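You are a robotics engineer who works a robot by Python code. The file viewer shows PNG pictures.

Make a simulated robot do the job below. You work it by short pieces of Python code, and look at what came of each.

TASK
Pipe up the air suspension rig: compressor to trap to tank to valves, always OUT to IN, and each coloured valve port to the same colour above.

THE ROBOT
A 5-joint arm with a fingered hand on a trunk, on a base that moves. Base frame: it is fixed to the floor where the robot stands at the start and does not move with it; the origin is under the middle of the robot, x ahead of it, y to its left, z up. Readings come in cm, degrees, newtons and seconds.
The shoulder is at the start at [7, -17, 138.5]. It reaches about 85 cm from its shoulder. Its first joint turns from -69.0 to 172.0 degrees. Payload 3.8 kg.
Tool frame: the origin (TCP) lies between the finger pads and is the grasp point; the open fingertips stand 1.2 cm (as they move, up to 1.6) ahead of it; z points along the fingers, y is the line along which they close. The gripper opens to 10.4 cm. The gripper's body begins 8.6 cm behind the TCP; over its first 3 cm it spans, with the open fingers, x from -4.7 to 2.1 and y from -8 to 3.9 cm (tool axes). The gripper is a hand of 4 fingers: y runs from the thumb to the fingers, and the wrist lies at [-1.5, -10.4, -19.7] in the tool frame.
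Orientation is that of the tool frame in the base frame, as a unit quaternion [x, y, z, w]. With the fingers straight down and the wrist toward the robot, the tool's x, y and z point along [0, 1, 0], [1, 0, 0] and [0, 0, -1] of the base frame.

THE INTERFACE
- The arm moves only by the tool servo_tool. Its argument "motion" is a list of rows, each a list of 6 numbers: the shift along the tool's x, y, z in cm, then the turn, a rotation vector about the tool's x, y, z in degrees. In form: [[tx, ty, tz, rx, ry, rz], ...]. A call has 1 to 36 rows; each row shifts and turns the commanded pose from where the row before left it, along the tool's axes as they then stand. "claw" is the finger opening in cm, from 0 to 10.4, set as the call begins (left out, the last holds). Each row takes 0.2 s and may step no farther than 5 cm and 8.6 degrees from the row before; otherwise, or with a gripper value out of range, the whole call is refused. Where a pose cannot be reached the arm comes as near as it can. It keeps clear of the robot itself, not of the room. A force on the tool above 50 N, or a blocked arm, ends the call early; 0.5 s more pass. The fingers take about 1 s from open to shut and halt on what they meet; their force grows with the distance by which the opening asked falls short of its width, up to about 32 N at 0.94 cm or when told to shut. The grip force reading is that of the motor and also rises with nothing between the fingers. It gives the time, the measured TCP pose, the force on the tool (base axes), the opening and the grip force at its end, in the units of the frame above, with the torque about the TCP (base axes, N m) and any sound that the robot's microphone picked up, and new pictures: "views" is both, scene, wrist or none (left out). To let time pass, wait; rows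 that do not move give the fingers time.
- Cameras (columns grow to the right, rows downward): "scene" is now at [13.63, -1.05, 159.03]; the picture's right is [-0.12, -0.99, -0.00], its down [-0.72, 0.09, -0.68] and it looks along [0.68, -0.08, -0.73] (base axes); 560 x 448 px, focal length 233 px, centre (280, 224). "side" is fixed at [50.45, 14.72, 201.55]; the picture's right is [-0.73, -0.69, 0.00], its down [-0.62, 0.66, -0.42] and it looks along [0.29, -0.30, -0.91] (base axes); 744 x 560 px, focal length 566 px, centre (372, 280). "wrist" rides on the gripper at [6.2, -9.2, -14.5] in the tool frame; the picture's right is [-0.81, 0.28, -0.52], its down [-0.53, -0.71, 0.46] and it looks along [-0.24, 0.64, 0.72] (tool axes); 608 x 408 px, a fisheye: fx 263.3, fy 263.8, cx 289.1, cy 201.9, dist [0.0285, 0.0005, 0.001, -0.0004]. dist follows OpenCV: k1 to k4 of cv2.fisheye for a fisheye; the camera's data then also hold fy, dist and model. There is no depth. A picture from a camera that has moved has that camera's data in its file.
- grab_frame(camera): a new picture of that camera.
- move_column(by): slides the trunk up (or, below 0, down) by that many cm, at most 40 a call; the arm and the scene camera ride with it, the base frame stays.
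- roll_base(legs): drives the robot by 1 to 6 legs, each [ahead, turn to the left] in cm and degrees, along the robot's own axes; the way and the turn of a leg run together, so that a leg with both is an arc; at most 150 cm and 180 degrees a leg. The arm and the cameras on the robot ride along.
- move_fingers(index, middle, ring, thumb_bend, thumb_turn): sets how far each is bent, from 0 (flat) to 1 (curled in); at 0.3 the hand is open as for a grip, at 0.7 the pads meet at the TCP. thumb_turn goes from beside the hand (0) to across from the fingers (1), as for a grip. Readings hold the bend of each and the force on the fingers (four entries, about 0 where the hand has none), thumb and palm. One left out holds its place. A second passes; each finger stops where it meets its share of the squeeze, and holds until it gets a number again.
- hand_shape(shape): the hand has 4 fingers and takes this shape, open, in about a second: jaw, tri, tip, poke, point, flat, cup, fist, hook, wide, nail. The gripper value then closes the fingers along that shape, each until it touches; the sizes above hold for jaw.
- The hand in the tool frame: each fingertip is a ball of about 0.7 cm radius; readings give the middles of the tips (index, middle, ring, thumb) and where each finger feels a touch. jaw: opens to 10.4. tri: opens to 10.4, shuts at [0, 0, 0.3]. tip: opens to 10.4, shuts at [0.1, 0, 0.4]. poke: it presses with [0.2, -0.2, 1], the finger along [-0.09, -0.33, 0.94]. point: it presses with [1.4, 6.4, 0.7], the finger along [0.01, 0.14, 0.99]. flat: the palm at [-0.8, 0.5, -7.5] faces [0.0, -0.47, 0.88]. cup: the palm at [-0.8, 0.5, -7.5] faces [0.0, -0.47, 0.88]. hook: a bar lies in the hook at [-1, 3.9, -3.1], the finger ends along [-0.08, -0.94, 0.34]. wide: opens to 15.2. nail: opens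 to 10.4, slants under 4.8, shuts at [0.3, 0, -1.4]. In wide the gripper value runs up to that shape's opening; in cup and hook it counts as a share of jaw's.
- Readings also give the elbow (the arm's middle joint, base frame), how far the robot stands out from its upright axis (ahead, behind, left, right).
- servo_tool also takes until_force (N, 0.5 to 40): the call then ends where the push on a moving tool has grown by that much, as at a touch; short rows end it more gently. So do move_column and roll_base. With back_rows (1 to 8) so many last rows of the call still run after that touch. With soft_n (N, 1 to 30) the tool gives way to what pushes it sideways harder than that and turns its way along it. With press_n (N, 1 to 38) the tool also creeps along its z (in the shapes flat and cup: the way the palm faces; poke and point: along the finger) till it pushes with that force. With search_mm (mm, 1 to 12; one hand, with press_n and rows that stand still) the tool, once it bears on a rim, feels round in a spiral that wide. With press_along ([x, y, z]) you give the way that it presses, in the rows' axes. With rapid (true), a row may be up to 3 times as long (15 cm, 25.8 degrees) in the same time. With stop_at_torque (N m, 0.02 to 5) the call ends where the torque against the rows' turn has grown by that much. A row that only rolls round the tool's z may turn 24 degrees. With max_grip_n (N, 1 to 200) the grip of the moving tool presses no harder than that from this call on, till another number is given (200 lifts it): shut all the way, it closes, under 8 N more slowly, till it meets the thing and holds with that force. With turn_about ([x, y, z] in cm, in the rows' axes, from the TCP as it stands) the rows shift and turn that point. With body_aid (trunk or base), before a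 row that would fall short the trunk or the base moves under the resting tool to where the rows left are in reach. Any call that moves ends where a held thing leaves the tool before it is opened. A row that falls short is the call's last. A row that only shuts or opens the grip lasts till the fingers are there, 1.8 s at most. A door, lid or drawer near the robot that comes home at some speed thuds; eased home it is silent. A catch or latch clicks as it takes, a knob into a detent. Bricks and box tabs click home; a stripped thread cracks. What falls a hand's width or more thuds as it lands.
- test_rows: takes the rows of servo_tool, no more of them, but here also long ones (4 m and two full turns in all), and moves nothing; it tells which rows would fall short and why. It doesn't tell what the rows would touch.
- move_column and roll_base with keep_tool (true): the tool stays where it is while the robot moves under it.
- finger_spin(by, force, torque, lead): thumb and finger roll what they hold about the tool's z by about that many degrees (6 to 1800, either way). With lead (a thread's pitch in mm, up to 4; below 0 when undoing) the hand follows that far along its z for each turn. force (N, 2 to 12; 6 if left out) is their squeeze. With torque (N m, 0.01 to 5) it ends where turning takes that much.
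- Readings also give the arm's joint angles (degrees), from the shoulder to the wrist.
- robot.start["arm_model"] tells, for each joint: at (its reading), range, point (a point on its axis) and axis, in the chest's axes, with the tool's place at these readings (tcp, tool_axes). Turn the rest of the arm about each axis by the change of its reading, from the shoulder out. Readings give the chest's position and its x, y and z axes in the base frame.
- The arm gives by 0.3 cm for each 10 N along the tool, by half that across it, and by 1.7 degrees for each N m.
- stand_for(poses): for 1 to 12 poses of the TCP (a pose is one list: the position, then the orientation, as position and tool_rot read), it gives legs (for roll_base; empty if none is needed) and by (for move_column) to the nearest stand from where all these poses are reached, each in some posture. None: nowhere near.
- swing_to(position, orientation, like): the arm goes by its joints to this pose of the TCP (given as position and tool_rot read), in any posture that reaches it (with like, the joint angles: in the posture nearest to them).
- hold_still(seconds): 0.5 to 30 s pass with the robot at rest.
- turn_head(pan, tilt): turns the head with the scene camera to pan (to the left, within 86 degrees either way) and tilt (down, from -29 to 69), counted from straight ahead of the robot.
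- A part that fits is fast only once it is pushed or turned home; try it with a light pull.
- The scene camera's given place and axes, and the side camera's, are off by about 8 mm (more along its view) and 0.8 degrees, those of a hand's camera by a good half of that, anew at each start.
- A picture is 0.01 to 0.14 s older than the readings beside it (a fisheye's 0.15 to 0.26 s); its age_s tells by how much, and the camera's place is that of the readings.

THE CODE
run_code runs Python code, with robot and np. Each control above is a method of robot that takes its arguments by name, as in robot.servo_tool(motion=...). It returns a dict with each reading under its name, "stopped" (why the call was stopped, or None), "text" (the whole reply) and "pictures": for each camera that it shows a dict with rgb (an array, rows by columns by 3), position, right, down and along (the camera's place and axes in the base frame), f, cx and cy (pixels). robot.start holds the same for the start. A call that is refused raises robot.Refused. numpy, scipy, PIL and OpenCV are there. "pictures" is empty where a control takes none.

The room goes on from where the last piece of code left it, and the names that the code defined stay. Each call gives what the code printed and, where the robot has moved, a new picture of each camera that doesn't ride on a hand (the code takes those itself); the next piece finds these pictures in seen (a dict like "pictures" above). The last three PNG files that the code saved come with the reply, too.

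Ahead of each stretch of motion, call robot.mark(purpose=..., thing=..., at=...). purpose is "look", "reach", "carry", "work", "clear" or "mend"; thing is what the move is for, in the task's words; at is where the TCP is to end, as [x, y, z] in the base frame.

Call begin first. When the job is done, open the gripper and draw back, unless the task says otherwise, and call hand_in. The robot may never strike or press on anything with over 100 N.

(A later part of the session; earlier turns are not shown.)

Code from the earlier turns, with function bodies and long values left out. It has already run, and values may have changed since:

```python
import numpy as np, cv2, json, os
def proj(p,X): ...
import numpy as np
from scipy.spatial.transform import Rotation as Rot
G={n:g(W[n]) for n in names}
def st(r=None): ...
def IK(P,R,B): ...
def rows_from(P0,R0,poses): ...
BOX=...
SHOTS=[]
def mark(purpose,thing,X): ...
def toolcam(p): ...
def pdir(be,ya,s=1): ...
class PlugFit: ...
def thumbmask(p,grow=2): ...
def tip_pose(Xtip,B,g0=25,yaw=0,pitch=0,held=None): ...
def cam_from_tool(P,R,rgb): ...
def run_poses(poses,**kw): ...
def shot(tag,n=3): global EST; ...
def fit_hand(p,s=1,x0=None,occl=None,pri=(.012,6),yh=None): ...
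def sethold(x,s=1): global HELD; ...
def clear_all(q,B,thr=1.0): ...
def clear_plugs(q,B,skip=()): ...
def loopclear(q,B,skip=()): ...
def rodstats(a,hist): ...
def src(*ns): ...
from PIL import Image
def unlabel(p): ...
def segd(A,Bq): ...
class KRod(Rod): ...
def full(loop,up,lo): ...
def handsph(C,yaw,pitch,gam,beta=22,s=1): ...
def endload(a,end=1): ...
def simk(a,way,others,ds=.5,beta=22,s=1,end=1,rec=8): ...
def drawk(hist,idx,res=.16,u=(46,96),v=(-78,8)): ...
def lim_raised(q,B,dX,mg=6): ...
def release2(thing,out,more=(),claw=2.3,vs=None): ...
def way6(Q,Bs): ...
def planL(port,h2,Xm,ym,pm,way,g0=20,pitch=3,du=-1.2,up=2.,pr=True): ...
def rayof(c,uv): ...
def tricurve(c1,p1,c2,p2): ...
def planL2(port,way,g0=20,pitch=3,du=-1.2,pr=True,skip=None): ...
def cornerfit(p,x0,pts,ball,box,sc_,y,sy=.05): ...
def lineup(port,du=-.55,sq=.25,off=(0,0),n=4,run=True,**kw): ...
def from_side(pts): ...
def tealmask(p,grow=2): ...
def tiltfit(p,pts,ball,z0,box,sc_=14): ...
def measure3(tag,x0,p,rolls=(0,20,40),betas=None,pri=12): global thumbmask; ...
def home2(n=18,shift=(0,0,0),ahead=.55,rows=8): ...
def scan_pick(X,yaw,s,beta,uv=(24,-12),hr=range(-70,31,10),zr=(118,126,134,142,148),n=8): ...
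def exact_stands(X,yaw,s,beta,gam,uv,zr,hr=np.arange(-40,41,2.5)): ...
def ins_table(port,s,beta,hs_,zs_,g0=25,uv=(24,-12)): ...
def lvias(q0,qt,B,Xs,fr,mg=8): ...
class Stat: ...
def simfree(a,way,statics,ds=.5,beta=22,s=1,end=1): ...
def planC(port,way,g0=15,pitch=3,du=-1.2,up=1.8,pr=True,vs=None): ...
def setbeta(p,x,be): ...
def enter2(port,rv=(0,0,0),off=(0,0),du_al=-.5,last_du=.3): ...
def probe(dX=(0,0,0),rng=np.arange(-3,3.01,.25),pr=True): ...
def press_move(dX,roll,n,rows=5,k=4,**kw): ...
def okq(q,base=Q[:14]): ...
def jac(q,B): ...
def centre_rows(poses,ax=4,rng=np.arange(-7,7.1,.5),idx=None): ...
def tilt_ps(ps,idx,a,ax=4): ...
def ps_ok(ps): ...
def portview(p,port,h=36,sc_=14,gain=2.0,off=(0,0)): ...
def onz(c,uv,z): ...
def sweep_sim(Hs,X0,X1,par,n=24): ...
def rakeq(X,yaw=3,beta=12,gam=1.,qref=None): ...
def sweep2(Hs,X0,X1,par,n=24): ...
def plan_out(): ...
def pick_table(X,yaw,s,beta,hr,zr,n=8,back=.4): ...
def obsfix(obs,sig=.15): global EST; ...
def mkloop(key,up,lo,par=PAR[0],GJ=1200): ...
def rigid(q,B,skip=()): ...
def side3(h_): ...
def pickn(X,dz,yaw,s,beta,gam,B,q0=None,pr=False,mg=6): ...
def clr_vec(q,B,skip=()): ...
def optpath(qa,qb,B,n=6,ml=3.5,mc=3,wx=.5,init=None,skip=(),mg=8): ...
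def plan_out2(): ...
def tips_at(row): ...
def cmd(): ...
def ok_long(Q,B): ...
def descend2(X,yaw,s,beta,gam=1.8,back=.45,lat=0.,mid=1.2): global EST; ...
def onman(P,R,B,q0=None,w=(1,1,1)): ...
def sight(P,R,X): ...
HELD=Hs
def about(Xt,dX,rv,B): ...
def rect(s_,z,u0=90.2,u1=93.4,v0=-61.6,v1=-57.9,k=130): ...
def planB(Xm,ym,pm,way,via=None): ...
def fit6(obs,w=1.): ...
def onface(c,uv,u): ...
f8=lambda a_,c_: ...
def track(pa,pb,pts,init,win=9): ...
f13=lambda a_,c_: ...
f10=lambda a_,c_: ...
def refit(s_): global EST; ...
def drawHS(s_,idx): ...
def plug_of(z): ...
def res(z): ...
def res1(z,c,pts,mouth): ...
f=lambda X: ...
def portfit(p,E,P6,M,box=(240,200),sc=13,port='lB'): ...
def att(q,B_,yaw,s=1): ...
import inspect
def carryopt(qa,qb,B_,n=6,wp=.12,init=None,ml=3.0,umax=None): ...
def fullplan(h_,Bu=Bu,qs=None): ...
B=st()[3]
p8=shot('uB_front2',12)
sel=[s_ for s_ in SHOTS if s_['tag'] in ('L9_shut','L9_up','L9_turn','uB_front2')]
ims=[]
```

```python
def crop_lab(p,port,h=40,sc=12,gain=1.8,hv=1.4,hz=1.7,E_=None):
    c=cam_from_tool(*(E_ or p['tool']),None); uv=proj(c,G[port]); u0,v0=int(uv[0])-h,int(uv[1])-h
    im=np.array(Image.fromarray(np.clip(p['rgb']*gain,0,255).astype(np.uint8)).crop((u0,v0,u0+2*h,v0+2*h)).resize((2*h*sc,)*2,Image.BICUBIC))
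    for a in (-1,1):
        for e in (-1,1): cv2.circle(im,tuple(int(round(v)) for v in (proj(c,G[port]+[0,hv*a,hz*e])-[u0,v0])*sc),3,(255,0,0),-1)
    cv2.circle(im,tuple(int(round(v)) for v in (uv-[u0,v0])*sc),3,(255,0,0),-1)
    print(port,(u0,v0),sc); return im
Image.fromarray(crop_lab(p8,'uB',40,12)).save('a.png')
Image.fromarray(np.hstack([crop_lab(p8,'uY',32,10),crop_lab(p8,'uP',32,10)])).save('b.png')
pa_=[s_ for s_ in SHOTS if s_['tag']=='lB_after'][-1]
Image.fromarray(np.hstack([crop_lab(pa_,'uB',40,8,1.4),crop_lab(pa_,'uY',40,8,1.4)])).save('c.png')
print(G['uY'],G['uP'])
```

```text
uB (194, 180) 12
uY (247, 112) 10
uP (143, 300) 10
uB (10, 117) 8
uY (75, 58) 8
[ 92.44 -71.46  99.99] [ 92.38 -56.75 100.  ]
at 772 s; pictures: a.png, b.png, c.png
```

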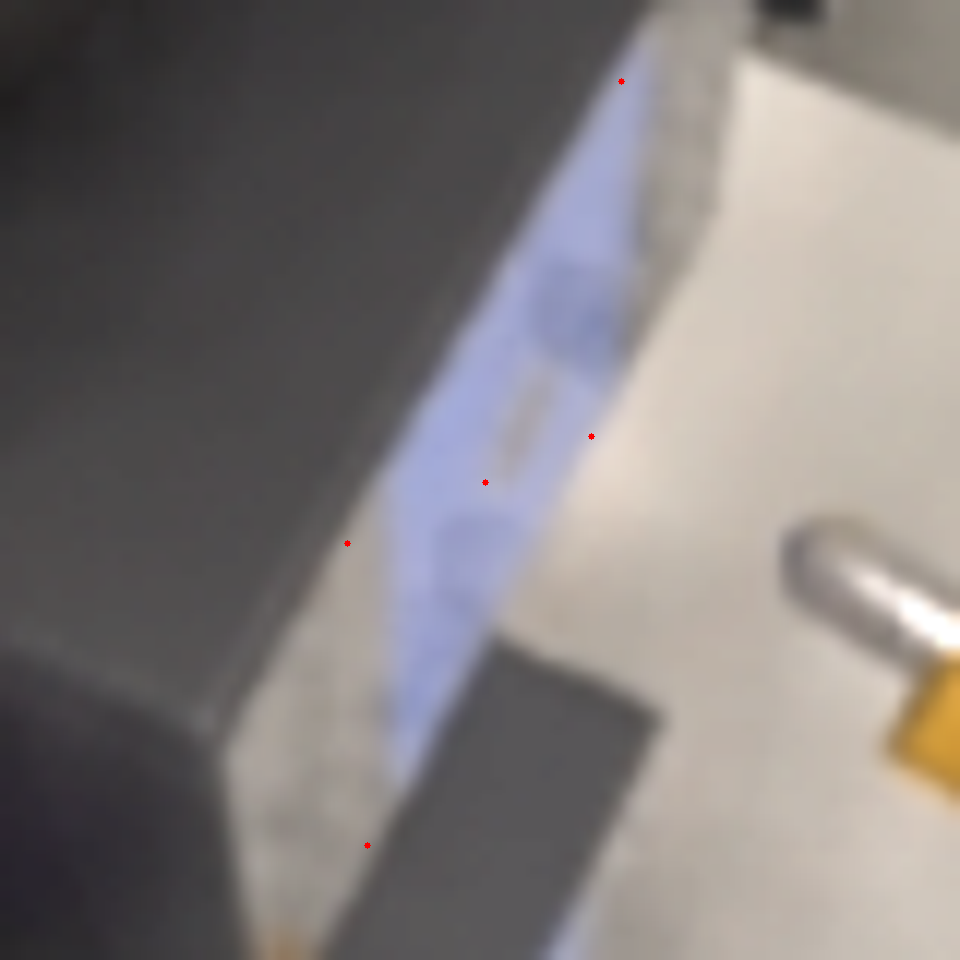

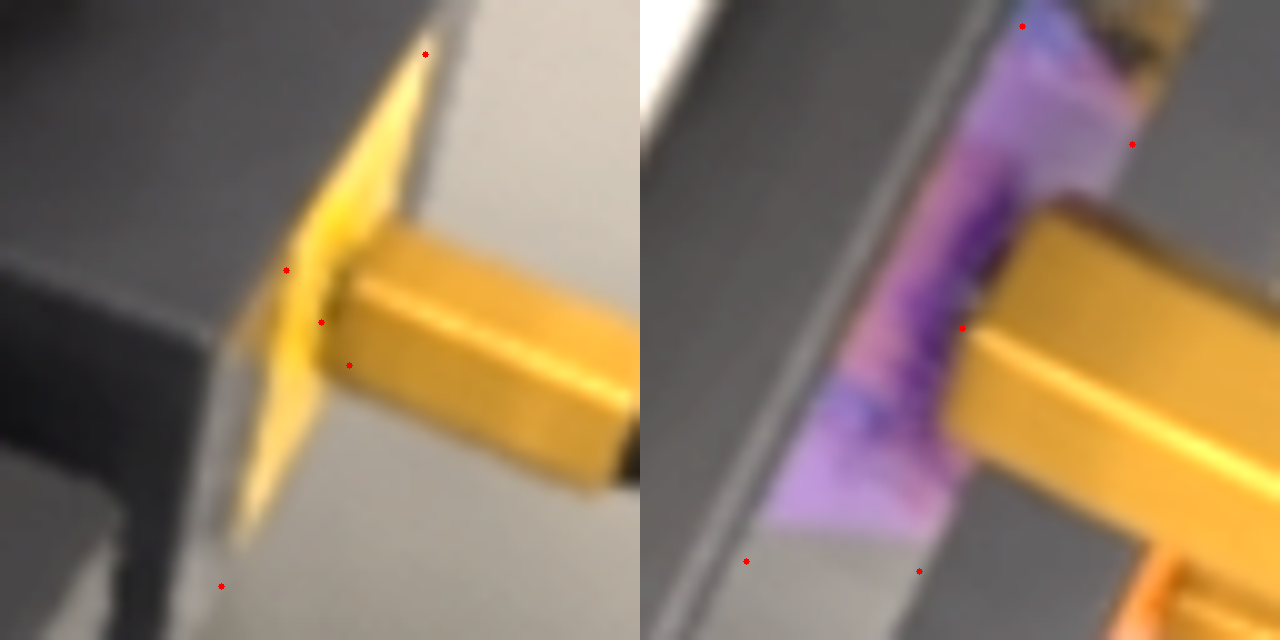

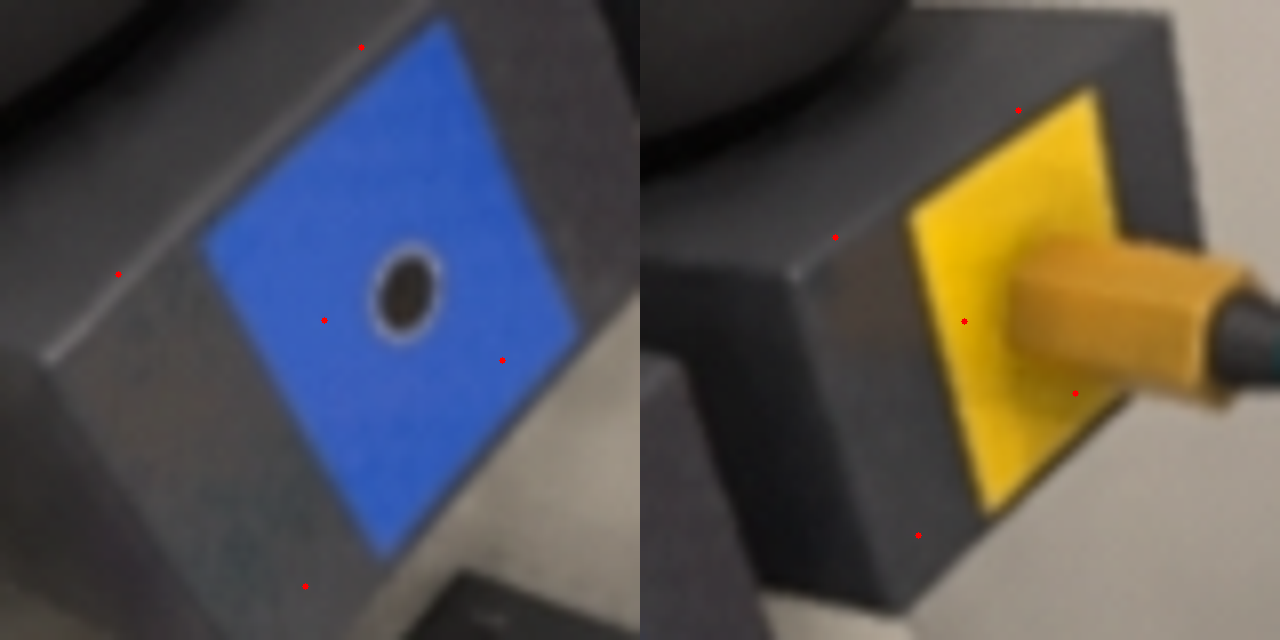

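```python
EST=p8['tool']
def lab(port,a,e): return G[port]+[0,1.4*a,1.7*e]
obs=[(lab('uB',-1,1),np.array([655,22])/12+[194,180]),(lab('uB',-1,-1),np.array([628,375])/12+[194,180]),(lab('uB',1,1),np.array([382,482])/12+[194,180]),(lab('uB',1,-1),np.array([398,800])/12+[194,180]),(G['uB'],np.array([522,428])/12+[194,180]),
     (lab('uY',-1,1),np.array([438,22])/10+[247,112]),(lab('uY',1,-1),np.array([238,555])/10+[247,112]),
     (lab('uP',1,1),np.array([117,527])/10+[143,300]),(lab('uP',1,-1),np.array([297,540])/10+[143,300]),(lab('uP',-1,-1),np.array([508,110])/10+[143,300])]
z=fit6(obs); E=(EST[0]+z[:3],Rot.from_rotvec(np.radians(z[3:6])).as_matrix()@EST[1]); c=cam_from_tool(*E,None)
print([(proj(c,X)-uv).round(1).tolist() for X,uv in obs])
obsU,pU,cU=obs,p8,c
sethold([.6,.0,-1.02,10.5,7.3,1],1)
St=HELD['C']+HELD['d']*1.94; print('ball tool',St.round(2),'world - port',(E[0]+E[1]@St-G['uB']).round(2),'px',(proj(toolcam(p8),St)-[240,190])*13)
print('dir',np.degrees(np.arcsin((E[1]@HELD['d'])[1:])).round(1))
for pi_,ya_ in ((0,0),(1.5,-2.5),(2,-4),(0,-4),(3,-3)):
    oe=tip_pose(G['uB']+[1,0,0],B,12,ya_,pi_); o=tip_pose(G['uB'],B,12,ya_,pi_)
    print(pi_,ya_,'gam',round(o['gam'],1),round(oe['gam'],1),oe['q'].round(0),clear_all(oe['q'],B,1.5),clear_plugs(oe['q'],B),loopclear(oe['q'],B,('B',))[:3])
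print(np.array(BOX).round(1) if 'BOX' in globals() else ''); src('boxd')
```

```text
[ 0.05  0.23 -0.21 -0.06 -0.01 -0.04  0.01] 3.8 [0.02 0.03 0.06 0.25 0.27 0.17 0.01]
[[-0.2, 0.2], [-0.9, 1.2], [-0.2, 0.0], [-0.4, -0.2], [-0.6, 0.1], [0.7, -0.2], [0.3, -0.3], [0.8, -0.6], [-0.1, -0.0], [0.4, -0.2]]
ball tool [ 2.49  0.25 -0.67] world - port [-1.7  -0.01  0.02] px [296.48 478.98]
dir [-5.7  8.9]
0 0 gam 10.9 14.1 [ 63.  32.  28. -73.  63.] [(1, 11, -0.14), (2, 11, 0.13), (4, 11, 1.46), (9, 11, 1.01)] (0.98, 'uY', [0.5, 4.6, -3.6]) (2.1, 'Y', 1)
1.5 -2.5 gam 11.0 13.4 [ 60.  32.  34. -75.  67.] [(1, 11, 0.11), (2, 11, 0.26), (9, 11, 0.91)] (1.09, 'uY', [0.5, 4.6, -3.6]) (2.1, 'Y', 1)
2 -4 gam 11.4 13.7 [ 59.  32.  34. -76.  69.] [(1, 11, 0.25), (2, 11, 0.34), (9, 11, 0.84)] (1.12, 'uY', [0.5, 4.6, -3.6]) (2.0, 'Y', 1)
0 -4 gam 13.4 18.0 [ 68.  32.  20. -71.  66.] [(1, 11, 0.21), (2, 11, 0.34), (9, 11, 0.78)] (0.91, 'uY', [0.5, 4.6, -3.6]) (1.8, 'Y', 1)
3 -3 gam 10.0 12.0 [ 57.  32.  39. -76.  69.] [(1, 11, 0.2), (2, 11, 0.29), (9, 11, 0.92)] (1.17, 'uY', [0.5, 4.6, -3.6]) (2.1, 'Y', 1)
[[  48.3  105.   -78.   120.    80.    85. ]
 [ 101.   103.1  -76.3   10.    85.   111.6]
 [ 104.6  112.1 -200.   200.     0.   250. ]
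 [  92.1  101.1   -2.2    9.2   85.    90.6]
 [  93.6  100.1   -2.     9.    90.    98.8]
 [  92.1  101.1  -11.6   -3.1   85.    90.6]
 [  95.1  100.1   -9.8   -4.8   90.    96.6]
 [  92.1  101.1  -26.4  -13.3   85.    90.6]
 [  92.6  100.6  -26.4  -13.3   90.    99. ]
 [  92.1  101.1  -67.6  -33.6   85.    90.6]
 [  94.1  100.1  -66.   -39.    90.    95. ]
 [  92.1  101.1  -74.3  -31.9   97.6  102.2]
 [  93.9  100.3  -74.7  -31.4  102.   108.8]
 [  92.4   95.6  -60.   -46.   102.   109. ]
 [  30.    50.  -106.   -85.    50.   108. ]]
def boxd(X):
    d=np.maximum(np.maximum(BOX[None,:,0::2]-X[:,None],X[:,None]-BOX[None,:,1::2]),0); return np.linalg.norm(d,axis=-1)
at 772 s; pictures: none, as the robot has not moved
```

```python
def refitU(s_,off=(.05,.23,-.21)):
    global EST
    Es=EST; EST=s_['tool']; ci=cam_from_tool(s_['tool'][0]+off,s_['tool'][1],None)
    for it in range(2):
        init=[uv+proj(ci,X)-proj(cU,X) for X,uv in obsU]; tr=track(pU,s_,np.array([uv-.5+1/3 for X,uv in obsU]),np.array(init)-.5+1/3,win=11)+.5-1/3
        ob=[(X,t_) for (X,uv),t_,i_ in zip(obsU,tr,init) if np.linalg.norm(t_-i_)<(8 if it==0 else 3) and 3<t_[1]<404]
        z=fit6(ob); E=(s_['tool'][0]+z[:3],Rot.from_rotvec(np.radians(z[3:6])).as_matrix()@s_['tool'][1]); ci=cam_from_tool(*E,None)
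    EST=Es; return E,len(ob)
EST=cmd(); B=st()[3]
ps=[]
for f_ in (.2,.4,.6,.8,.93,1):
    P1,R1,x=about(St,[1.0*f_,0,0],[0,7.8*f_,2.7*f_],B); ps.append((P1,R1))
print(x,IK(P1,R1,B)[0].round(0),np.degrees(np.arcsin((R1@HELD['d'])[1:])).round(1),clear_all(IK(P1,R1,B)[0],B,2.5))
t=robot.test_rows(motion=rows_from(EST[0],EST[1],ps))['text']; assert t.startswith('every row'),t
mark('work','blue hose plug into the upper blue port',G['uB']-[1.6,0,1.2])
r=run_poses(ps); print(r['fingertips'],r['finger forces'])
p=shot('uB_near',8); EST=p['tool']
Image.fromarray(np.clip(p['rgb']*1.8,0,255).astype(np.uint8)).crop((240,190,330,270)).resize((90*13,80*13),Image.BICUBIC).save('w2.png')
Image.fromarray(np.clip(p['rgb']*1.3,0,255).astype(np.uint8)).resize((1216,816),Image.BICUBIC).save('w.png')
E,n=refitU(p); print(n,'ball-port',(E[0]+E[1]@St-G['uB']).round(2),'dir',np.degrees(np.arcsin((E[1]@HELD['d'])[1:])).round(1))
```

```text
cmd-EST [-0.07 -0.1  -0.02] [-0.33 -0.06 -0.03]
[ 4.63 -0.4   0.29] [ 53.  33.  46. -80.  69.] [-2.7  1.4] [(1, 11, 1.71), (2, 11, 1.86), (9, 11, 2.47)]
t=773.2 stop=None P=[ 89.35 -64.03  98.96] q=[ 53.1  33.1  44.9 -79.8  68.9] B=[ 24.11 -12.07   2.03 130.91] F=[-0.2  0.1 -0.1] w=0.74 gf=14.3 {'touch': [[0.26, 0.68, -1.0], None, None, [0.33, -0.7, -1.05]], "joints allow a turn about the tool's z of": [0.0, 0.0]}
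   err [ 0.04  0.09 -0.09] [0.18 0.07 0.  ]
[[0.43, 0.98, -1.46], [-0.86, -0.21, -5.89], [-2.48, -0.32, -6.6], [0.4, -1.23, -1.45]] [12.2, 0.0, 0.0, 0.1, 11.5, 0.0]
[-0.02  0.61  0.6  -0.93 -0.09 -0.1   0.1 ] 49.1 [0.04 0.05 0.17 0.28 0.29 0.21 0.04]
[ 0.01  0.27  0.15  0.01 -0.05 -0.15 -0.16] 3.0 [0.04 0.06 0.17 0.3  0.3  0.21 0.05]
2 ball-port [-0.79  0.02  0.27] dir [-2.9  1.3]
at 773 s; pictures: scene, side, w2.png, w.png
```

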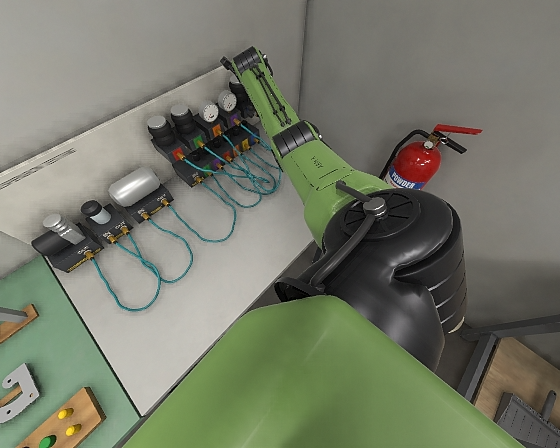

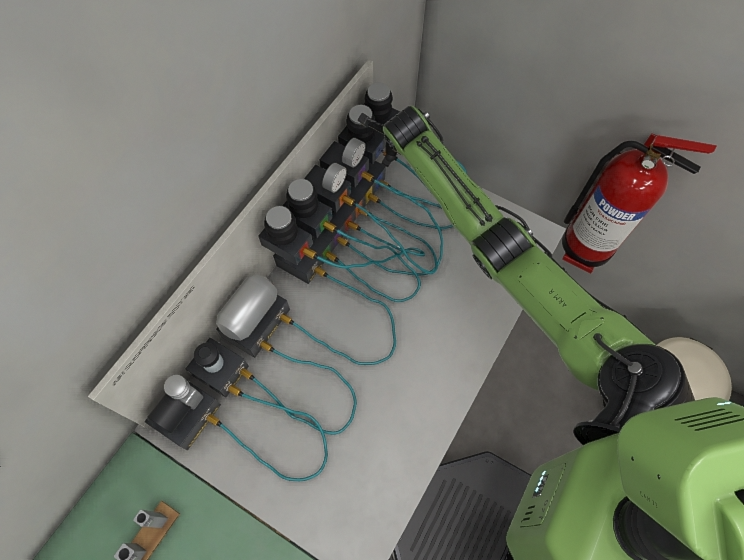

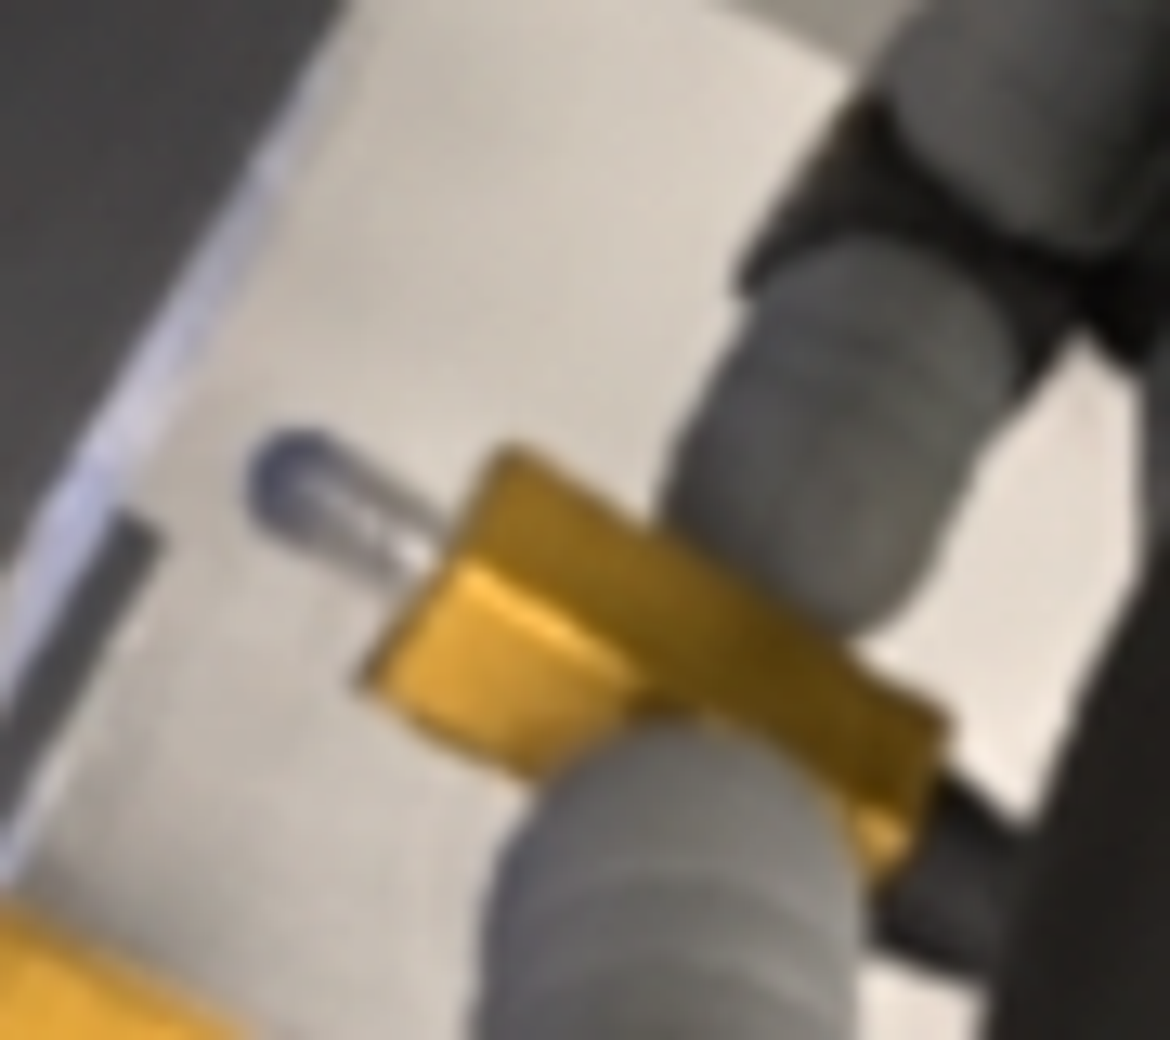

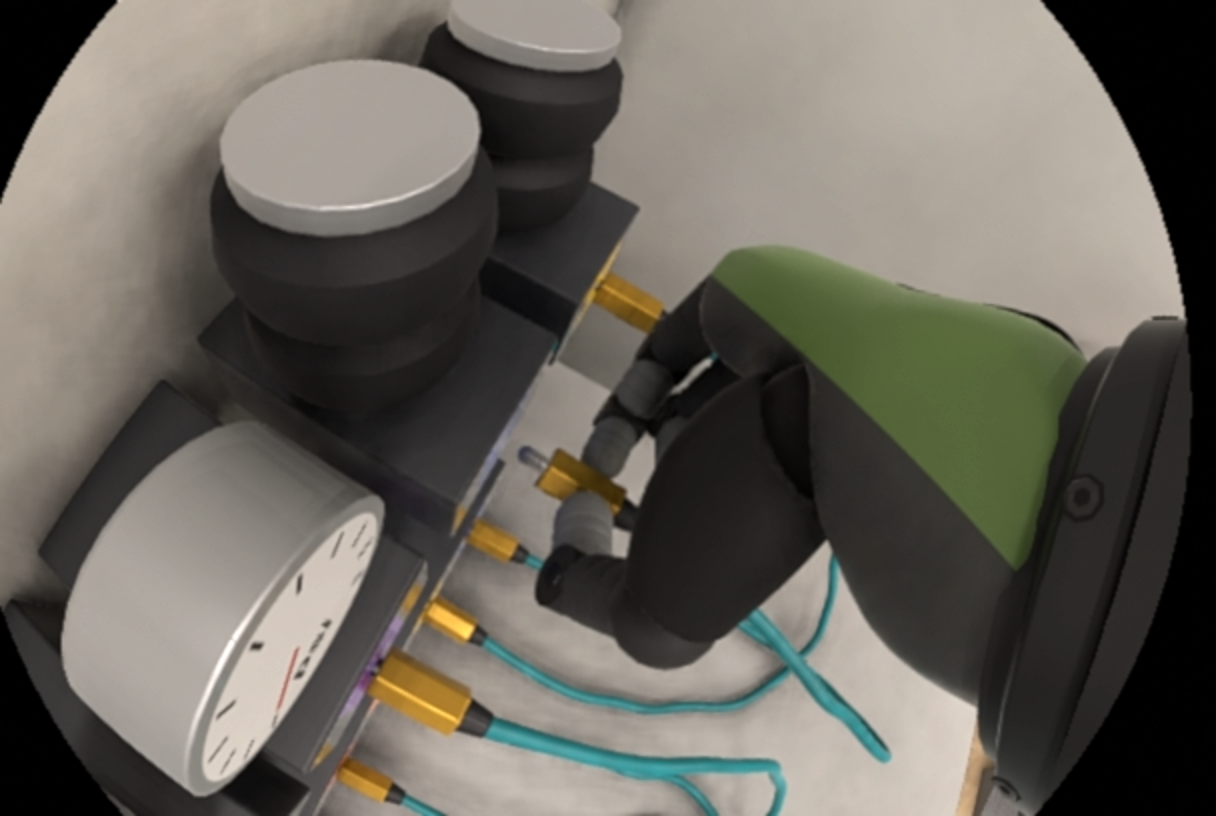

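```python
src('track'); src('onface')
def crops(p,cs,h=10,sc=14,gain=2.2):
    out=[]
    for uv in cs:
        u0,v0=int(uv[0])-h,int(uv[1])-h; im=np.array(Image.fromarray(np.clip(p['rgb']*gain,0,255).astype(np.uint8)).crop((u0,v0,u0+2*h,v0+2*h)).resize((2*h*sc,)*2,Image.BICUBIC))
        cv2.drawMarker(im,tuple(int(round(v)) for v in (np.array(uv)-[u0,v0])*sc),(255,0,0),cv2.MARKER_CROSS,12,1); out.append(im)
    return np.hstack(out)
csU=np.array([np.array([222,742])/12+[194,180],(258.3,160.8),(196.3,266.5),(296.6,102.3),(90,177.5)])
XU=[]
for uv in csU:
    X=onz(cU,uv,101.9); XU.append(X); print(X.round(2))
cN=cam_from_tool(p['tool'][0]+[.05,.23,-.21],p['tool'][1],None)
csN=np.array([proj(cN,X) for X in XU])
Image.fromarray(np.vstack([crops(pU,csU),crops(p,csN)])).save('a.png')
print('ball-port',(p['tool'][0]+[.05,.23,-.21]+p['tool'][1]@St-G['uB']).round(2))
Image.fromarray(np.hstack([crop_lab(p,'uB',30,10,1.8,E_=(p['tool'][0]+[.05,.23,-.21],p['tool'][1])),crop_lab(p,'uP',30,10,1.8,E_=(p['tool'][0]+[.05,.23,-.21],p['tool'][1]))])).save('b.png')
```

```text
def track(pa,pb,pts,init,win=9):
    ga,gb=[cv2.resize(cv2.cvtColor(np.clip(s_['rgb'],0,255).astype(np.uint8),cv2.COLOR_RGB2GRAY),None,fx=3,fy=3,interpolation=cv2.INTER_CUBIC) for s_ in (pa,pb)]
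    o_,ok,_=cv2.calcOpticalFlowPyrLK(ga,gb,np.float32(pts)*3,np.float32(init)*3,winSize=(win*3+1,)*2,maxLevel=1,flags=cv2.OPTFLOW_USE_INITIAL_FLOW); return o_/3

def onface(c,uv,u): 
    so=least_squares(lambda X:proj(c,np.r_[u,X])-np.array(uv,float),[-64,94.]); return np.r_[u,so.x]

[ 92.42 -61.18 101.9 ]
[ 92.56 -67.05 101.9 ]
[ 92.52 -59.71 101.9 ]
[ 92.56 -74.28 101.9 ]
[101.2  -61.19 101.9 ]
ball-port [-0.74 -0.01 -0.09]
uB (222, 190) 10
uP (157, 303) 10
at 773 s; pictures: a.png, b.png
```

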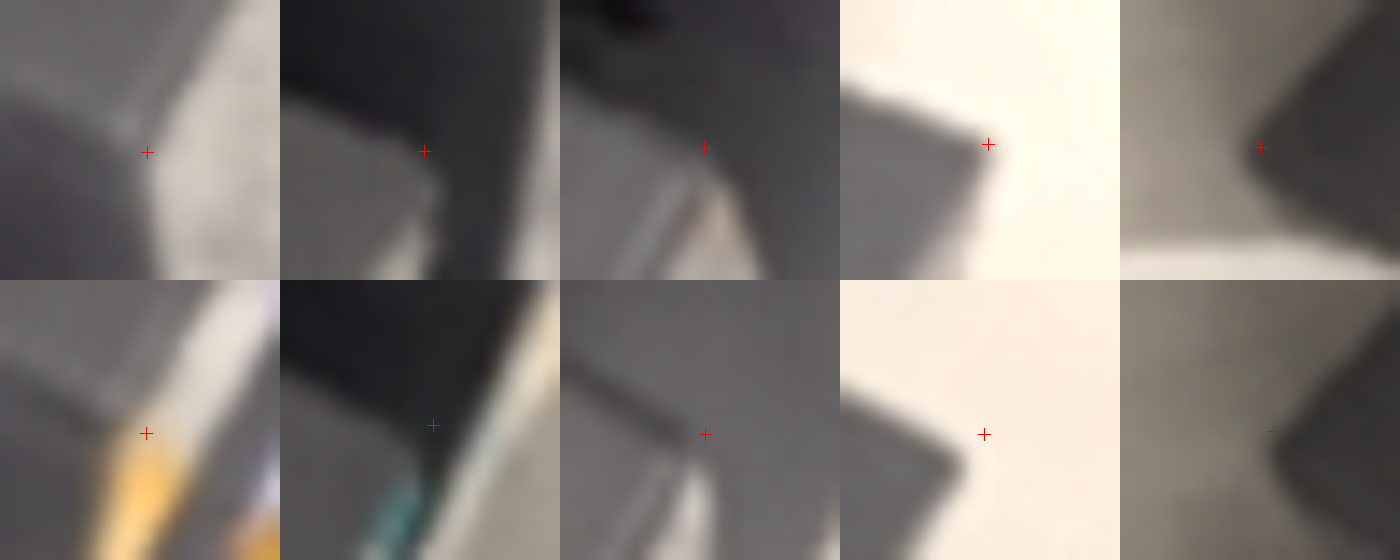

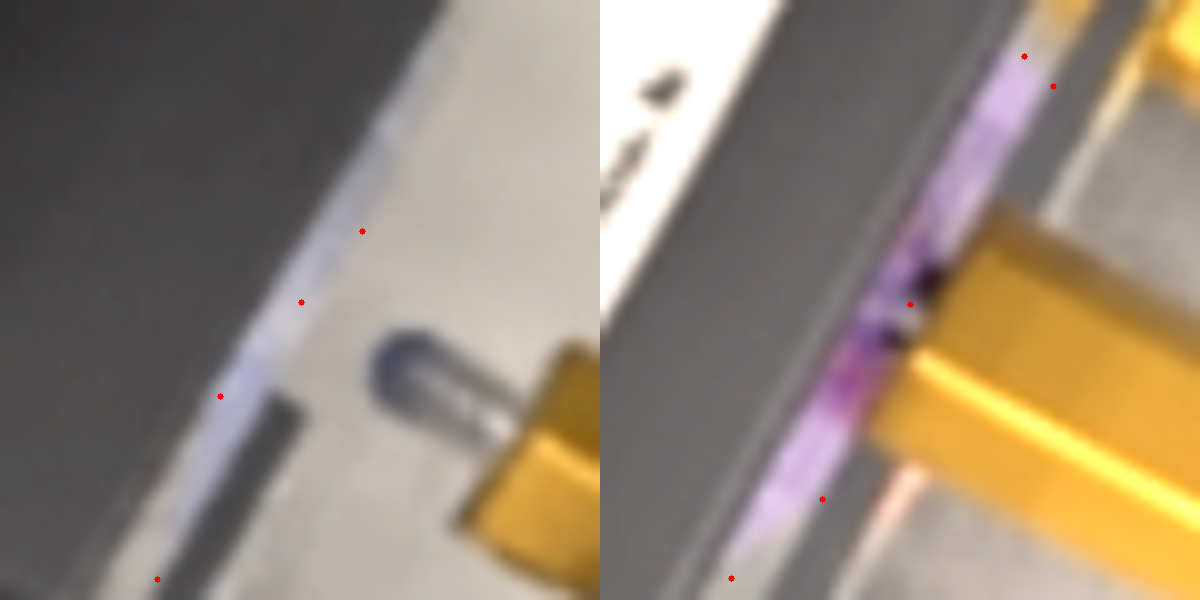

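```python
p=shot('uB_near2',16); EST=p['tool']
Image.fromarray(np.clip(p['rgb']*1.8,0,255).astype(np.uint8)).crop((165,305,250,375)).resize((85*14,70*14),Image.LANCZOS).save('a.png')
Image.fromarray(np.hstack([np.array(Image.fromarray(np.clip(p['rgb']*1.8,0,255).astype(np.uint8)).crop(bx).resize((600,600),Image.LANCZOS)) for bx in ((285,120,335,170),(200,280,250,330))])).save('b.png')
Image.fromarray(np.hstack([np.array(Image.fromarray(np.clip(p['rgb']*1.8,0,255).astype(np.uint8)).crop(bx).resize((600,600),Image.LANCZOS)) for bx in ((220,245,270,295),(155,358,205,408))])).save('c.png')
print(cN['position'])
```

```text
[ 91.52 -57.91 114.34]
at 773 s; pictures: a.png, b.png, c.png
```

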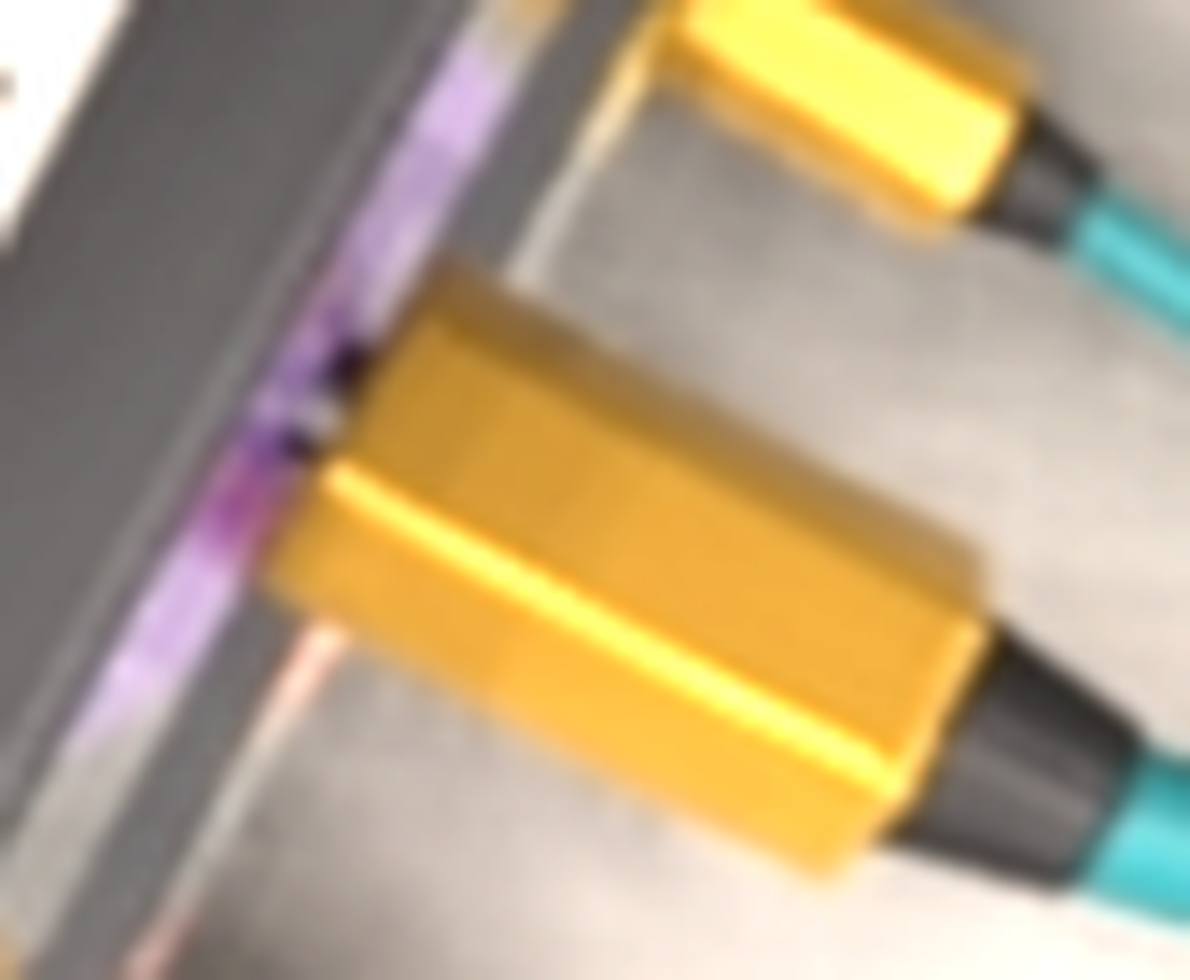

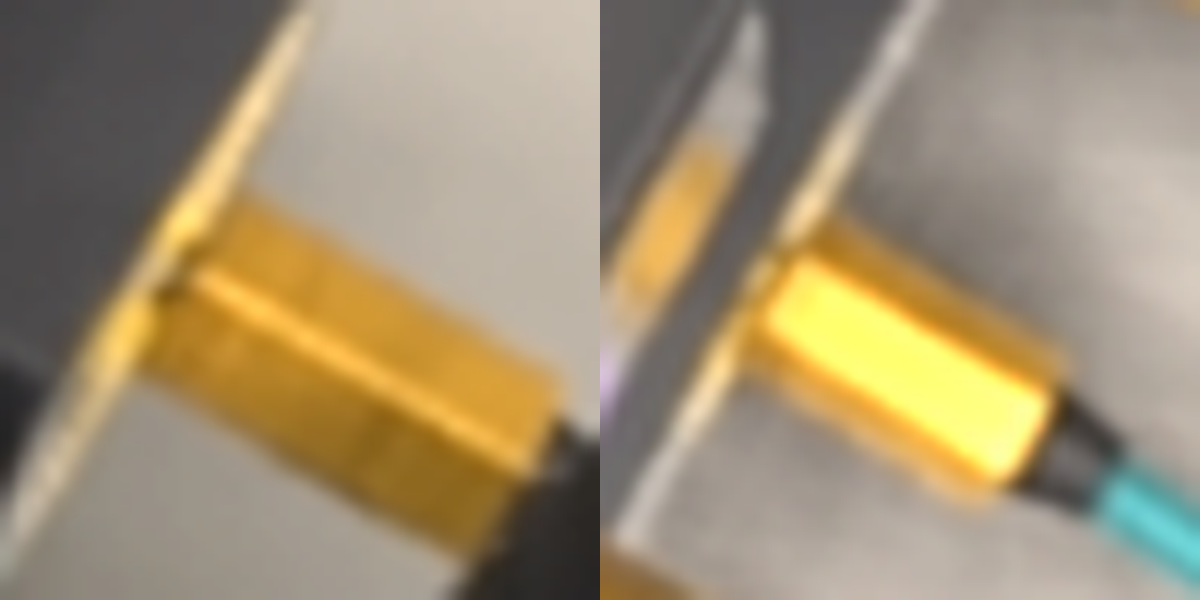

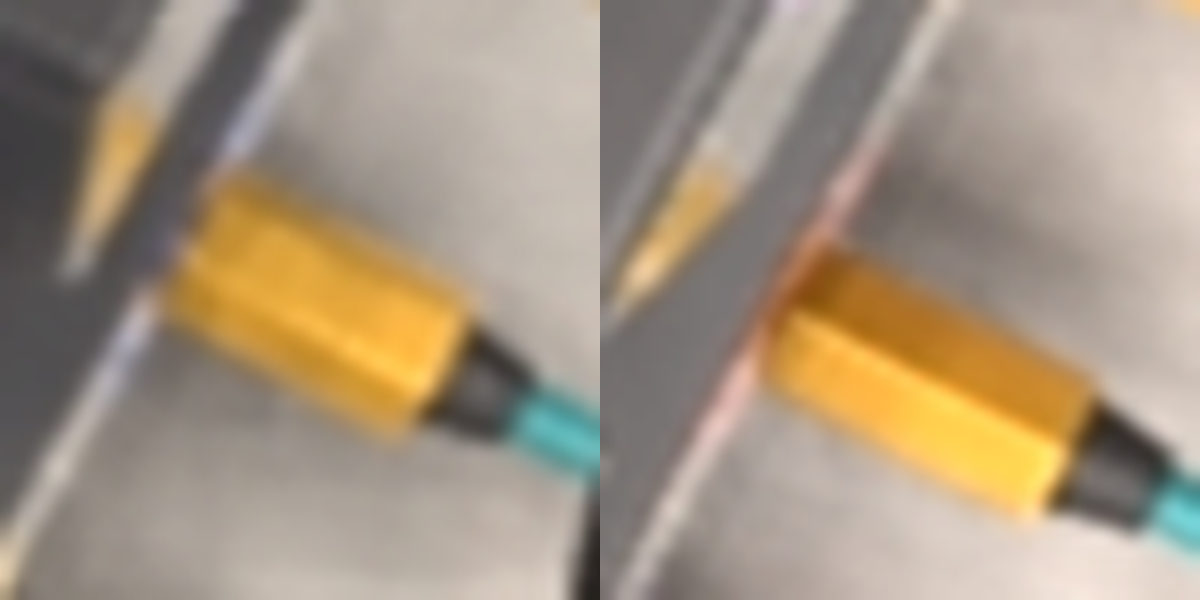

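```python
EST=cmd(); B=st()[3]
way=[(.15,.04,.04),(.3,.07,.07),(.45,.07,.07)]+[(u_,.07,.07) for u_ in np.arange(.57,1.2,.12)]
ps=[about(St,dX,[0,0,0],B)[:2] for dX in way]
t=robot.test_rows(motion=rows_from(EST[0],EST[1],ps))['text']; assert t.startswith('every row'),t
r=run_poses(ps,until_force=2); print(r['fingertips'],r['finger forces'],r['wrist_torque'])
p=shot('uB_touch',6); EST=p['tool']
print('ball-port',(p['tool'][0]+[0,.17,-.21]+p['tool'][1]@St-G['uB']).round(2))
Image.fromarray(np.clip(p['rgb']*1.8,0,255).astype(np.uint8)).crop((240,190,330,270)).resize((90*13,80*13),Image.BICUBIC).save('w2.png')
```

```text
cmd-EST [-0.03 -0.12  0.05] [-0.19 -0.09  0.01]
t=775.0 stop=stopped in row 7: the force on the tool changed by as much as was asked; the commanded pose now lies on the row's line, as far along as the tool got P=[ 89.79 -64.16  99.09] q=[ 56.   32.8  40.2 -78.1  67.9] B=[ 24.09 -12.1    2.03 130.91] F=[-0.3  0.3 -0.2] w=0.62 gf=19.3 {'touch': [[0.43, 0.57, -0.89], None, None, [0.4, -0.77, -1.02]], "joints allow a turn about the tool's z of": [0.0, 0.0], 'stopped in row 7': "the force on the tool changed by as much as was asked; the commanded pose now lies on the row's line, as far along as the tool got"}
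   err [-0.7  -0.12  0.01] [-0.81  0.35  0.14]
[[0.52, 0.97, -1.36], [-0.86, -0.21, -5.89], [-2.48, -0.32, -6.6], [0.26, -1.26, -1.53]] [17.3, 0.0, 0.0, 0.0, 17.3, 0.1] [0.02, 0.01, -0.06]
ball-port [-0.35 -0.21  0.03]
at 775 s; pictures: scene, side, w2.png
```

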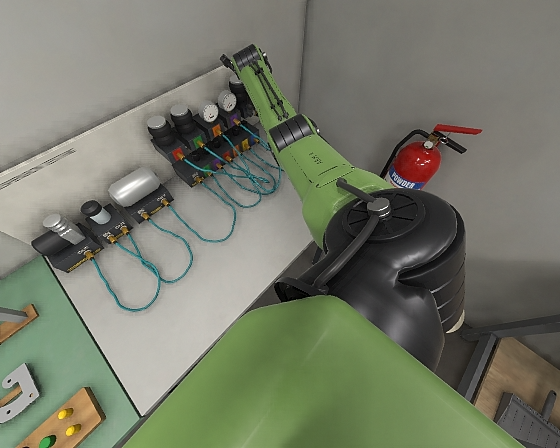

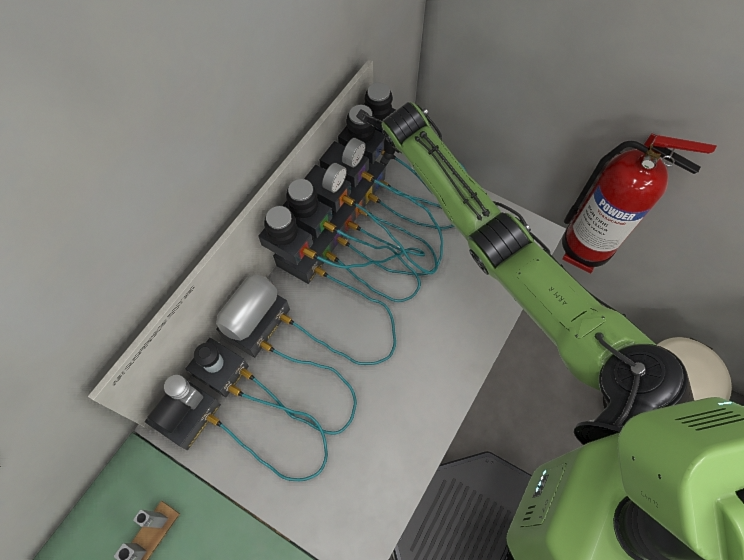

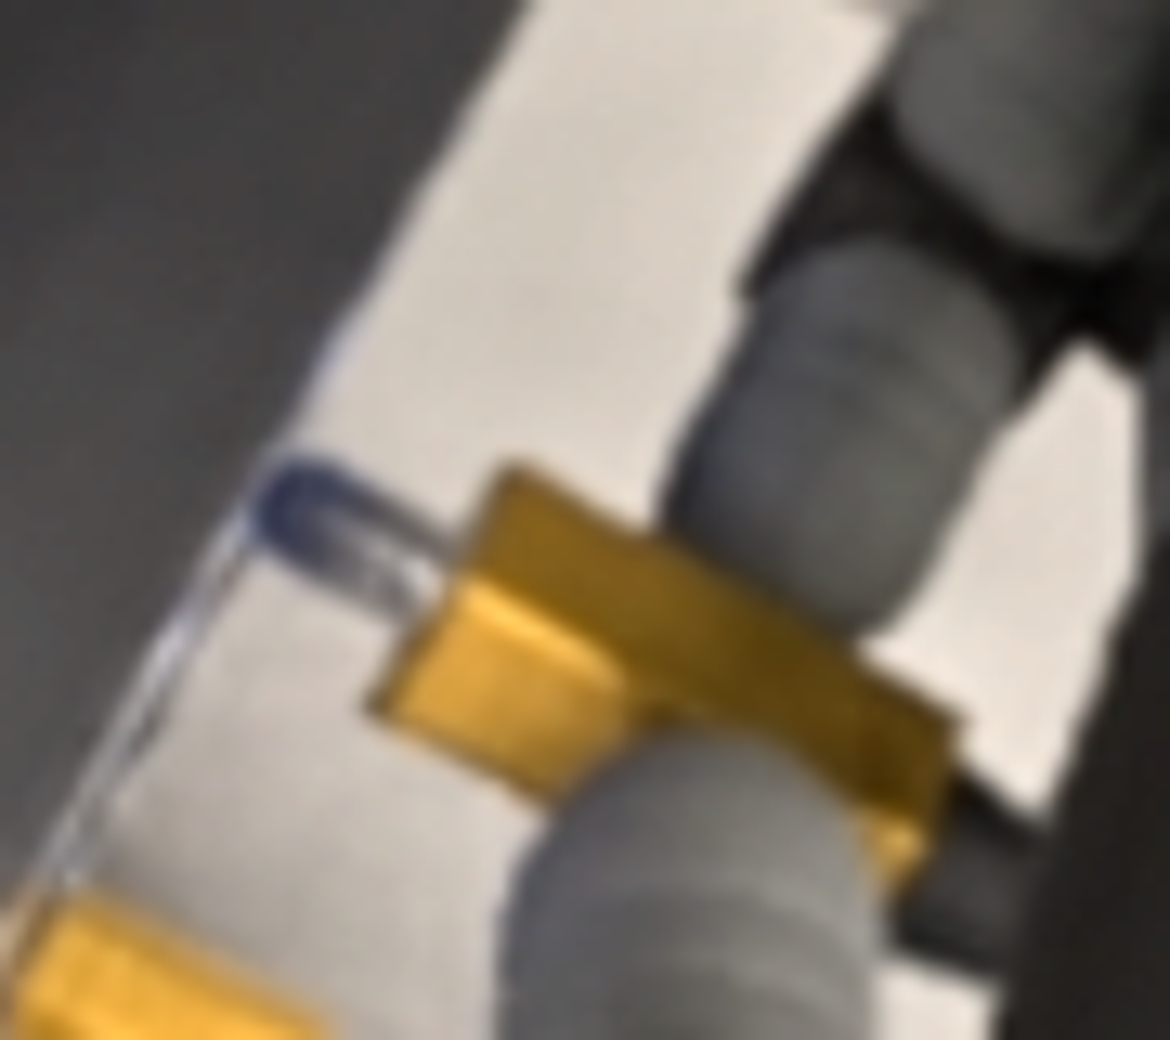

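```python
pN=[s_ for s_ in SHOTS if s_['tag']=='uB_near2'][-1]
dN=np.array([(-1.7,-.1),(-1.9,.4),(-.8,-.2),(-2,1.4),(.9,1.4)])
obsN=[(X,uv+d_) for X,uv,d_ in zip(XU,csN,dN)]
EST=(pN['tool'][0]+[0,.17,-.21],pN['tool'][1]); z=fit6(obsN); EN=(EST[0]+z[:3],Rot.from_rotvec(np.radians(z[3:6])).as_matrix()@EST[1]); cN2=cam_from_tool(*EN,None)
print([(proj(cN2,X)-uv).round(1).tolist() for X,uv in obsN],'off',(EN[0]-pN['tool'][0]).round(2))
# more landmarks for tracking: plug corners and the springs' caps, placed by their known heights
extra=[((250.0,350.0),100.),((235.5,352.0),100.5),((222.5,367.0),100.),((307,133),100.),((212,282),101.9),((19,276),101.9),((82,190),101.9)]
obsN2=list(obsN)+[(onz(cN2,uv,z_),np.array(uv,float)) for uv,z_ in extra[1:]]
def refitN(s_,off=(0,.17,-.21),pr=False):
    global EST
    Es=EST; EST=(s_['tool'][0]+off,s_['tool'][1]); ci=cam_from_tool(*EST,None)
    for it in range(2):
        init=[uv+proj(ci,X)-proj(cN2,X) for X,uv in obsN2]; tr=track(pN,s_,np.array([uv-.5+1/3 for X,uv in obsN2]),np.array(init)-.5+1/3,win=11)+.5-1/3
        ob=[(X,t_) for (X,uv),t_,i_ in zip(obsN2,tr,init) if np.linalg.norm(t_-i_)<(8 if it==0 else 2)]
        z=fit6(ob); E=(EST[0]+z[:3],Rot.from_rotvec(np.radians(z[3:6])).as_matrix()@EST[1]); ci=cam_from_tool(*E,None)
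    EST=Es; return E,len(ob)
E,n=refitN(p); c=cam_from_tool(*E,None); print(n,(E[0]-p['tool'][0]).round(2))
x=cornerfit(p,[.6,0,-1.02,10,5,0],[(517,458),(365,708),(462,578),(968,718),(918,845)],(303,510),(240,190),13,0.0)
bl=np.array([303,510])/13+[240,190]
for z_ in (99.7,100,100.3): print(z_,(onz(c,bl,z_)-G['uB']).round(2))
St2=x[:3]+pdir(x[3],x[4])*1.94; print(St2,(E[0]+E[1]@St2-G['uB']).round(2))
Image.fromarray(crop_lab(p,'uB',36,14,1.8,E_=E)).save('b.png')
Image.fromarray(crops(p,[proj(c,X) for X,uv in obsN2],h=8,sc=8)).save('a.png')
```

```text
[-0.02  0.07  0.15 -0.05 -0.06 -0.06 -0.  ] 0.9 [0.03 0.05 0.1  0.27 0.28 0.2  0.01]
[[0.3, 0.0], [0.2, 0.3], [-0.4, -0.2], [0.3, -0.5], [-0.8, -0.4]] off [-0.02  0.24 -0.06]
[0.18 0.11 0.05 0.32 0.04 0.   0.  ] 31.9 [0.02 0.02 0.06 0.23 0.27 0.13 0.01]
[ 0.18  0.16  0.04  0.    0.   -0.01 -0.  ] 2.5 [0.05 0.05 0.08 0.26 0.29 0.21 0.01]
5 [ 0.18  0.33 -0.17]
   cornerfit [ 0.51  0.02 -0.95 10.33  4.62  2.52] cost 1.2 sd [0.03 0.04 0.07 2.08 1.58 2.44]
99.7 [-0.26 -0.08 -0.3 ]
100 [-0.26  0.03  0.  ]
100.3 [-0.26  0.15  0.3 ]
[ 2.41  0.17 -0.61] [-0.23  0.03  0.01]
uB (223, 190) 14
at 775 s; pictures: b.png, a.png
```

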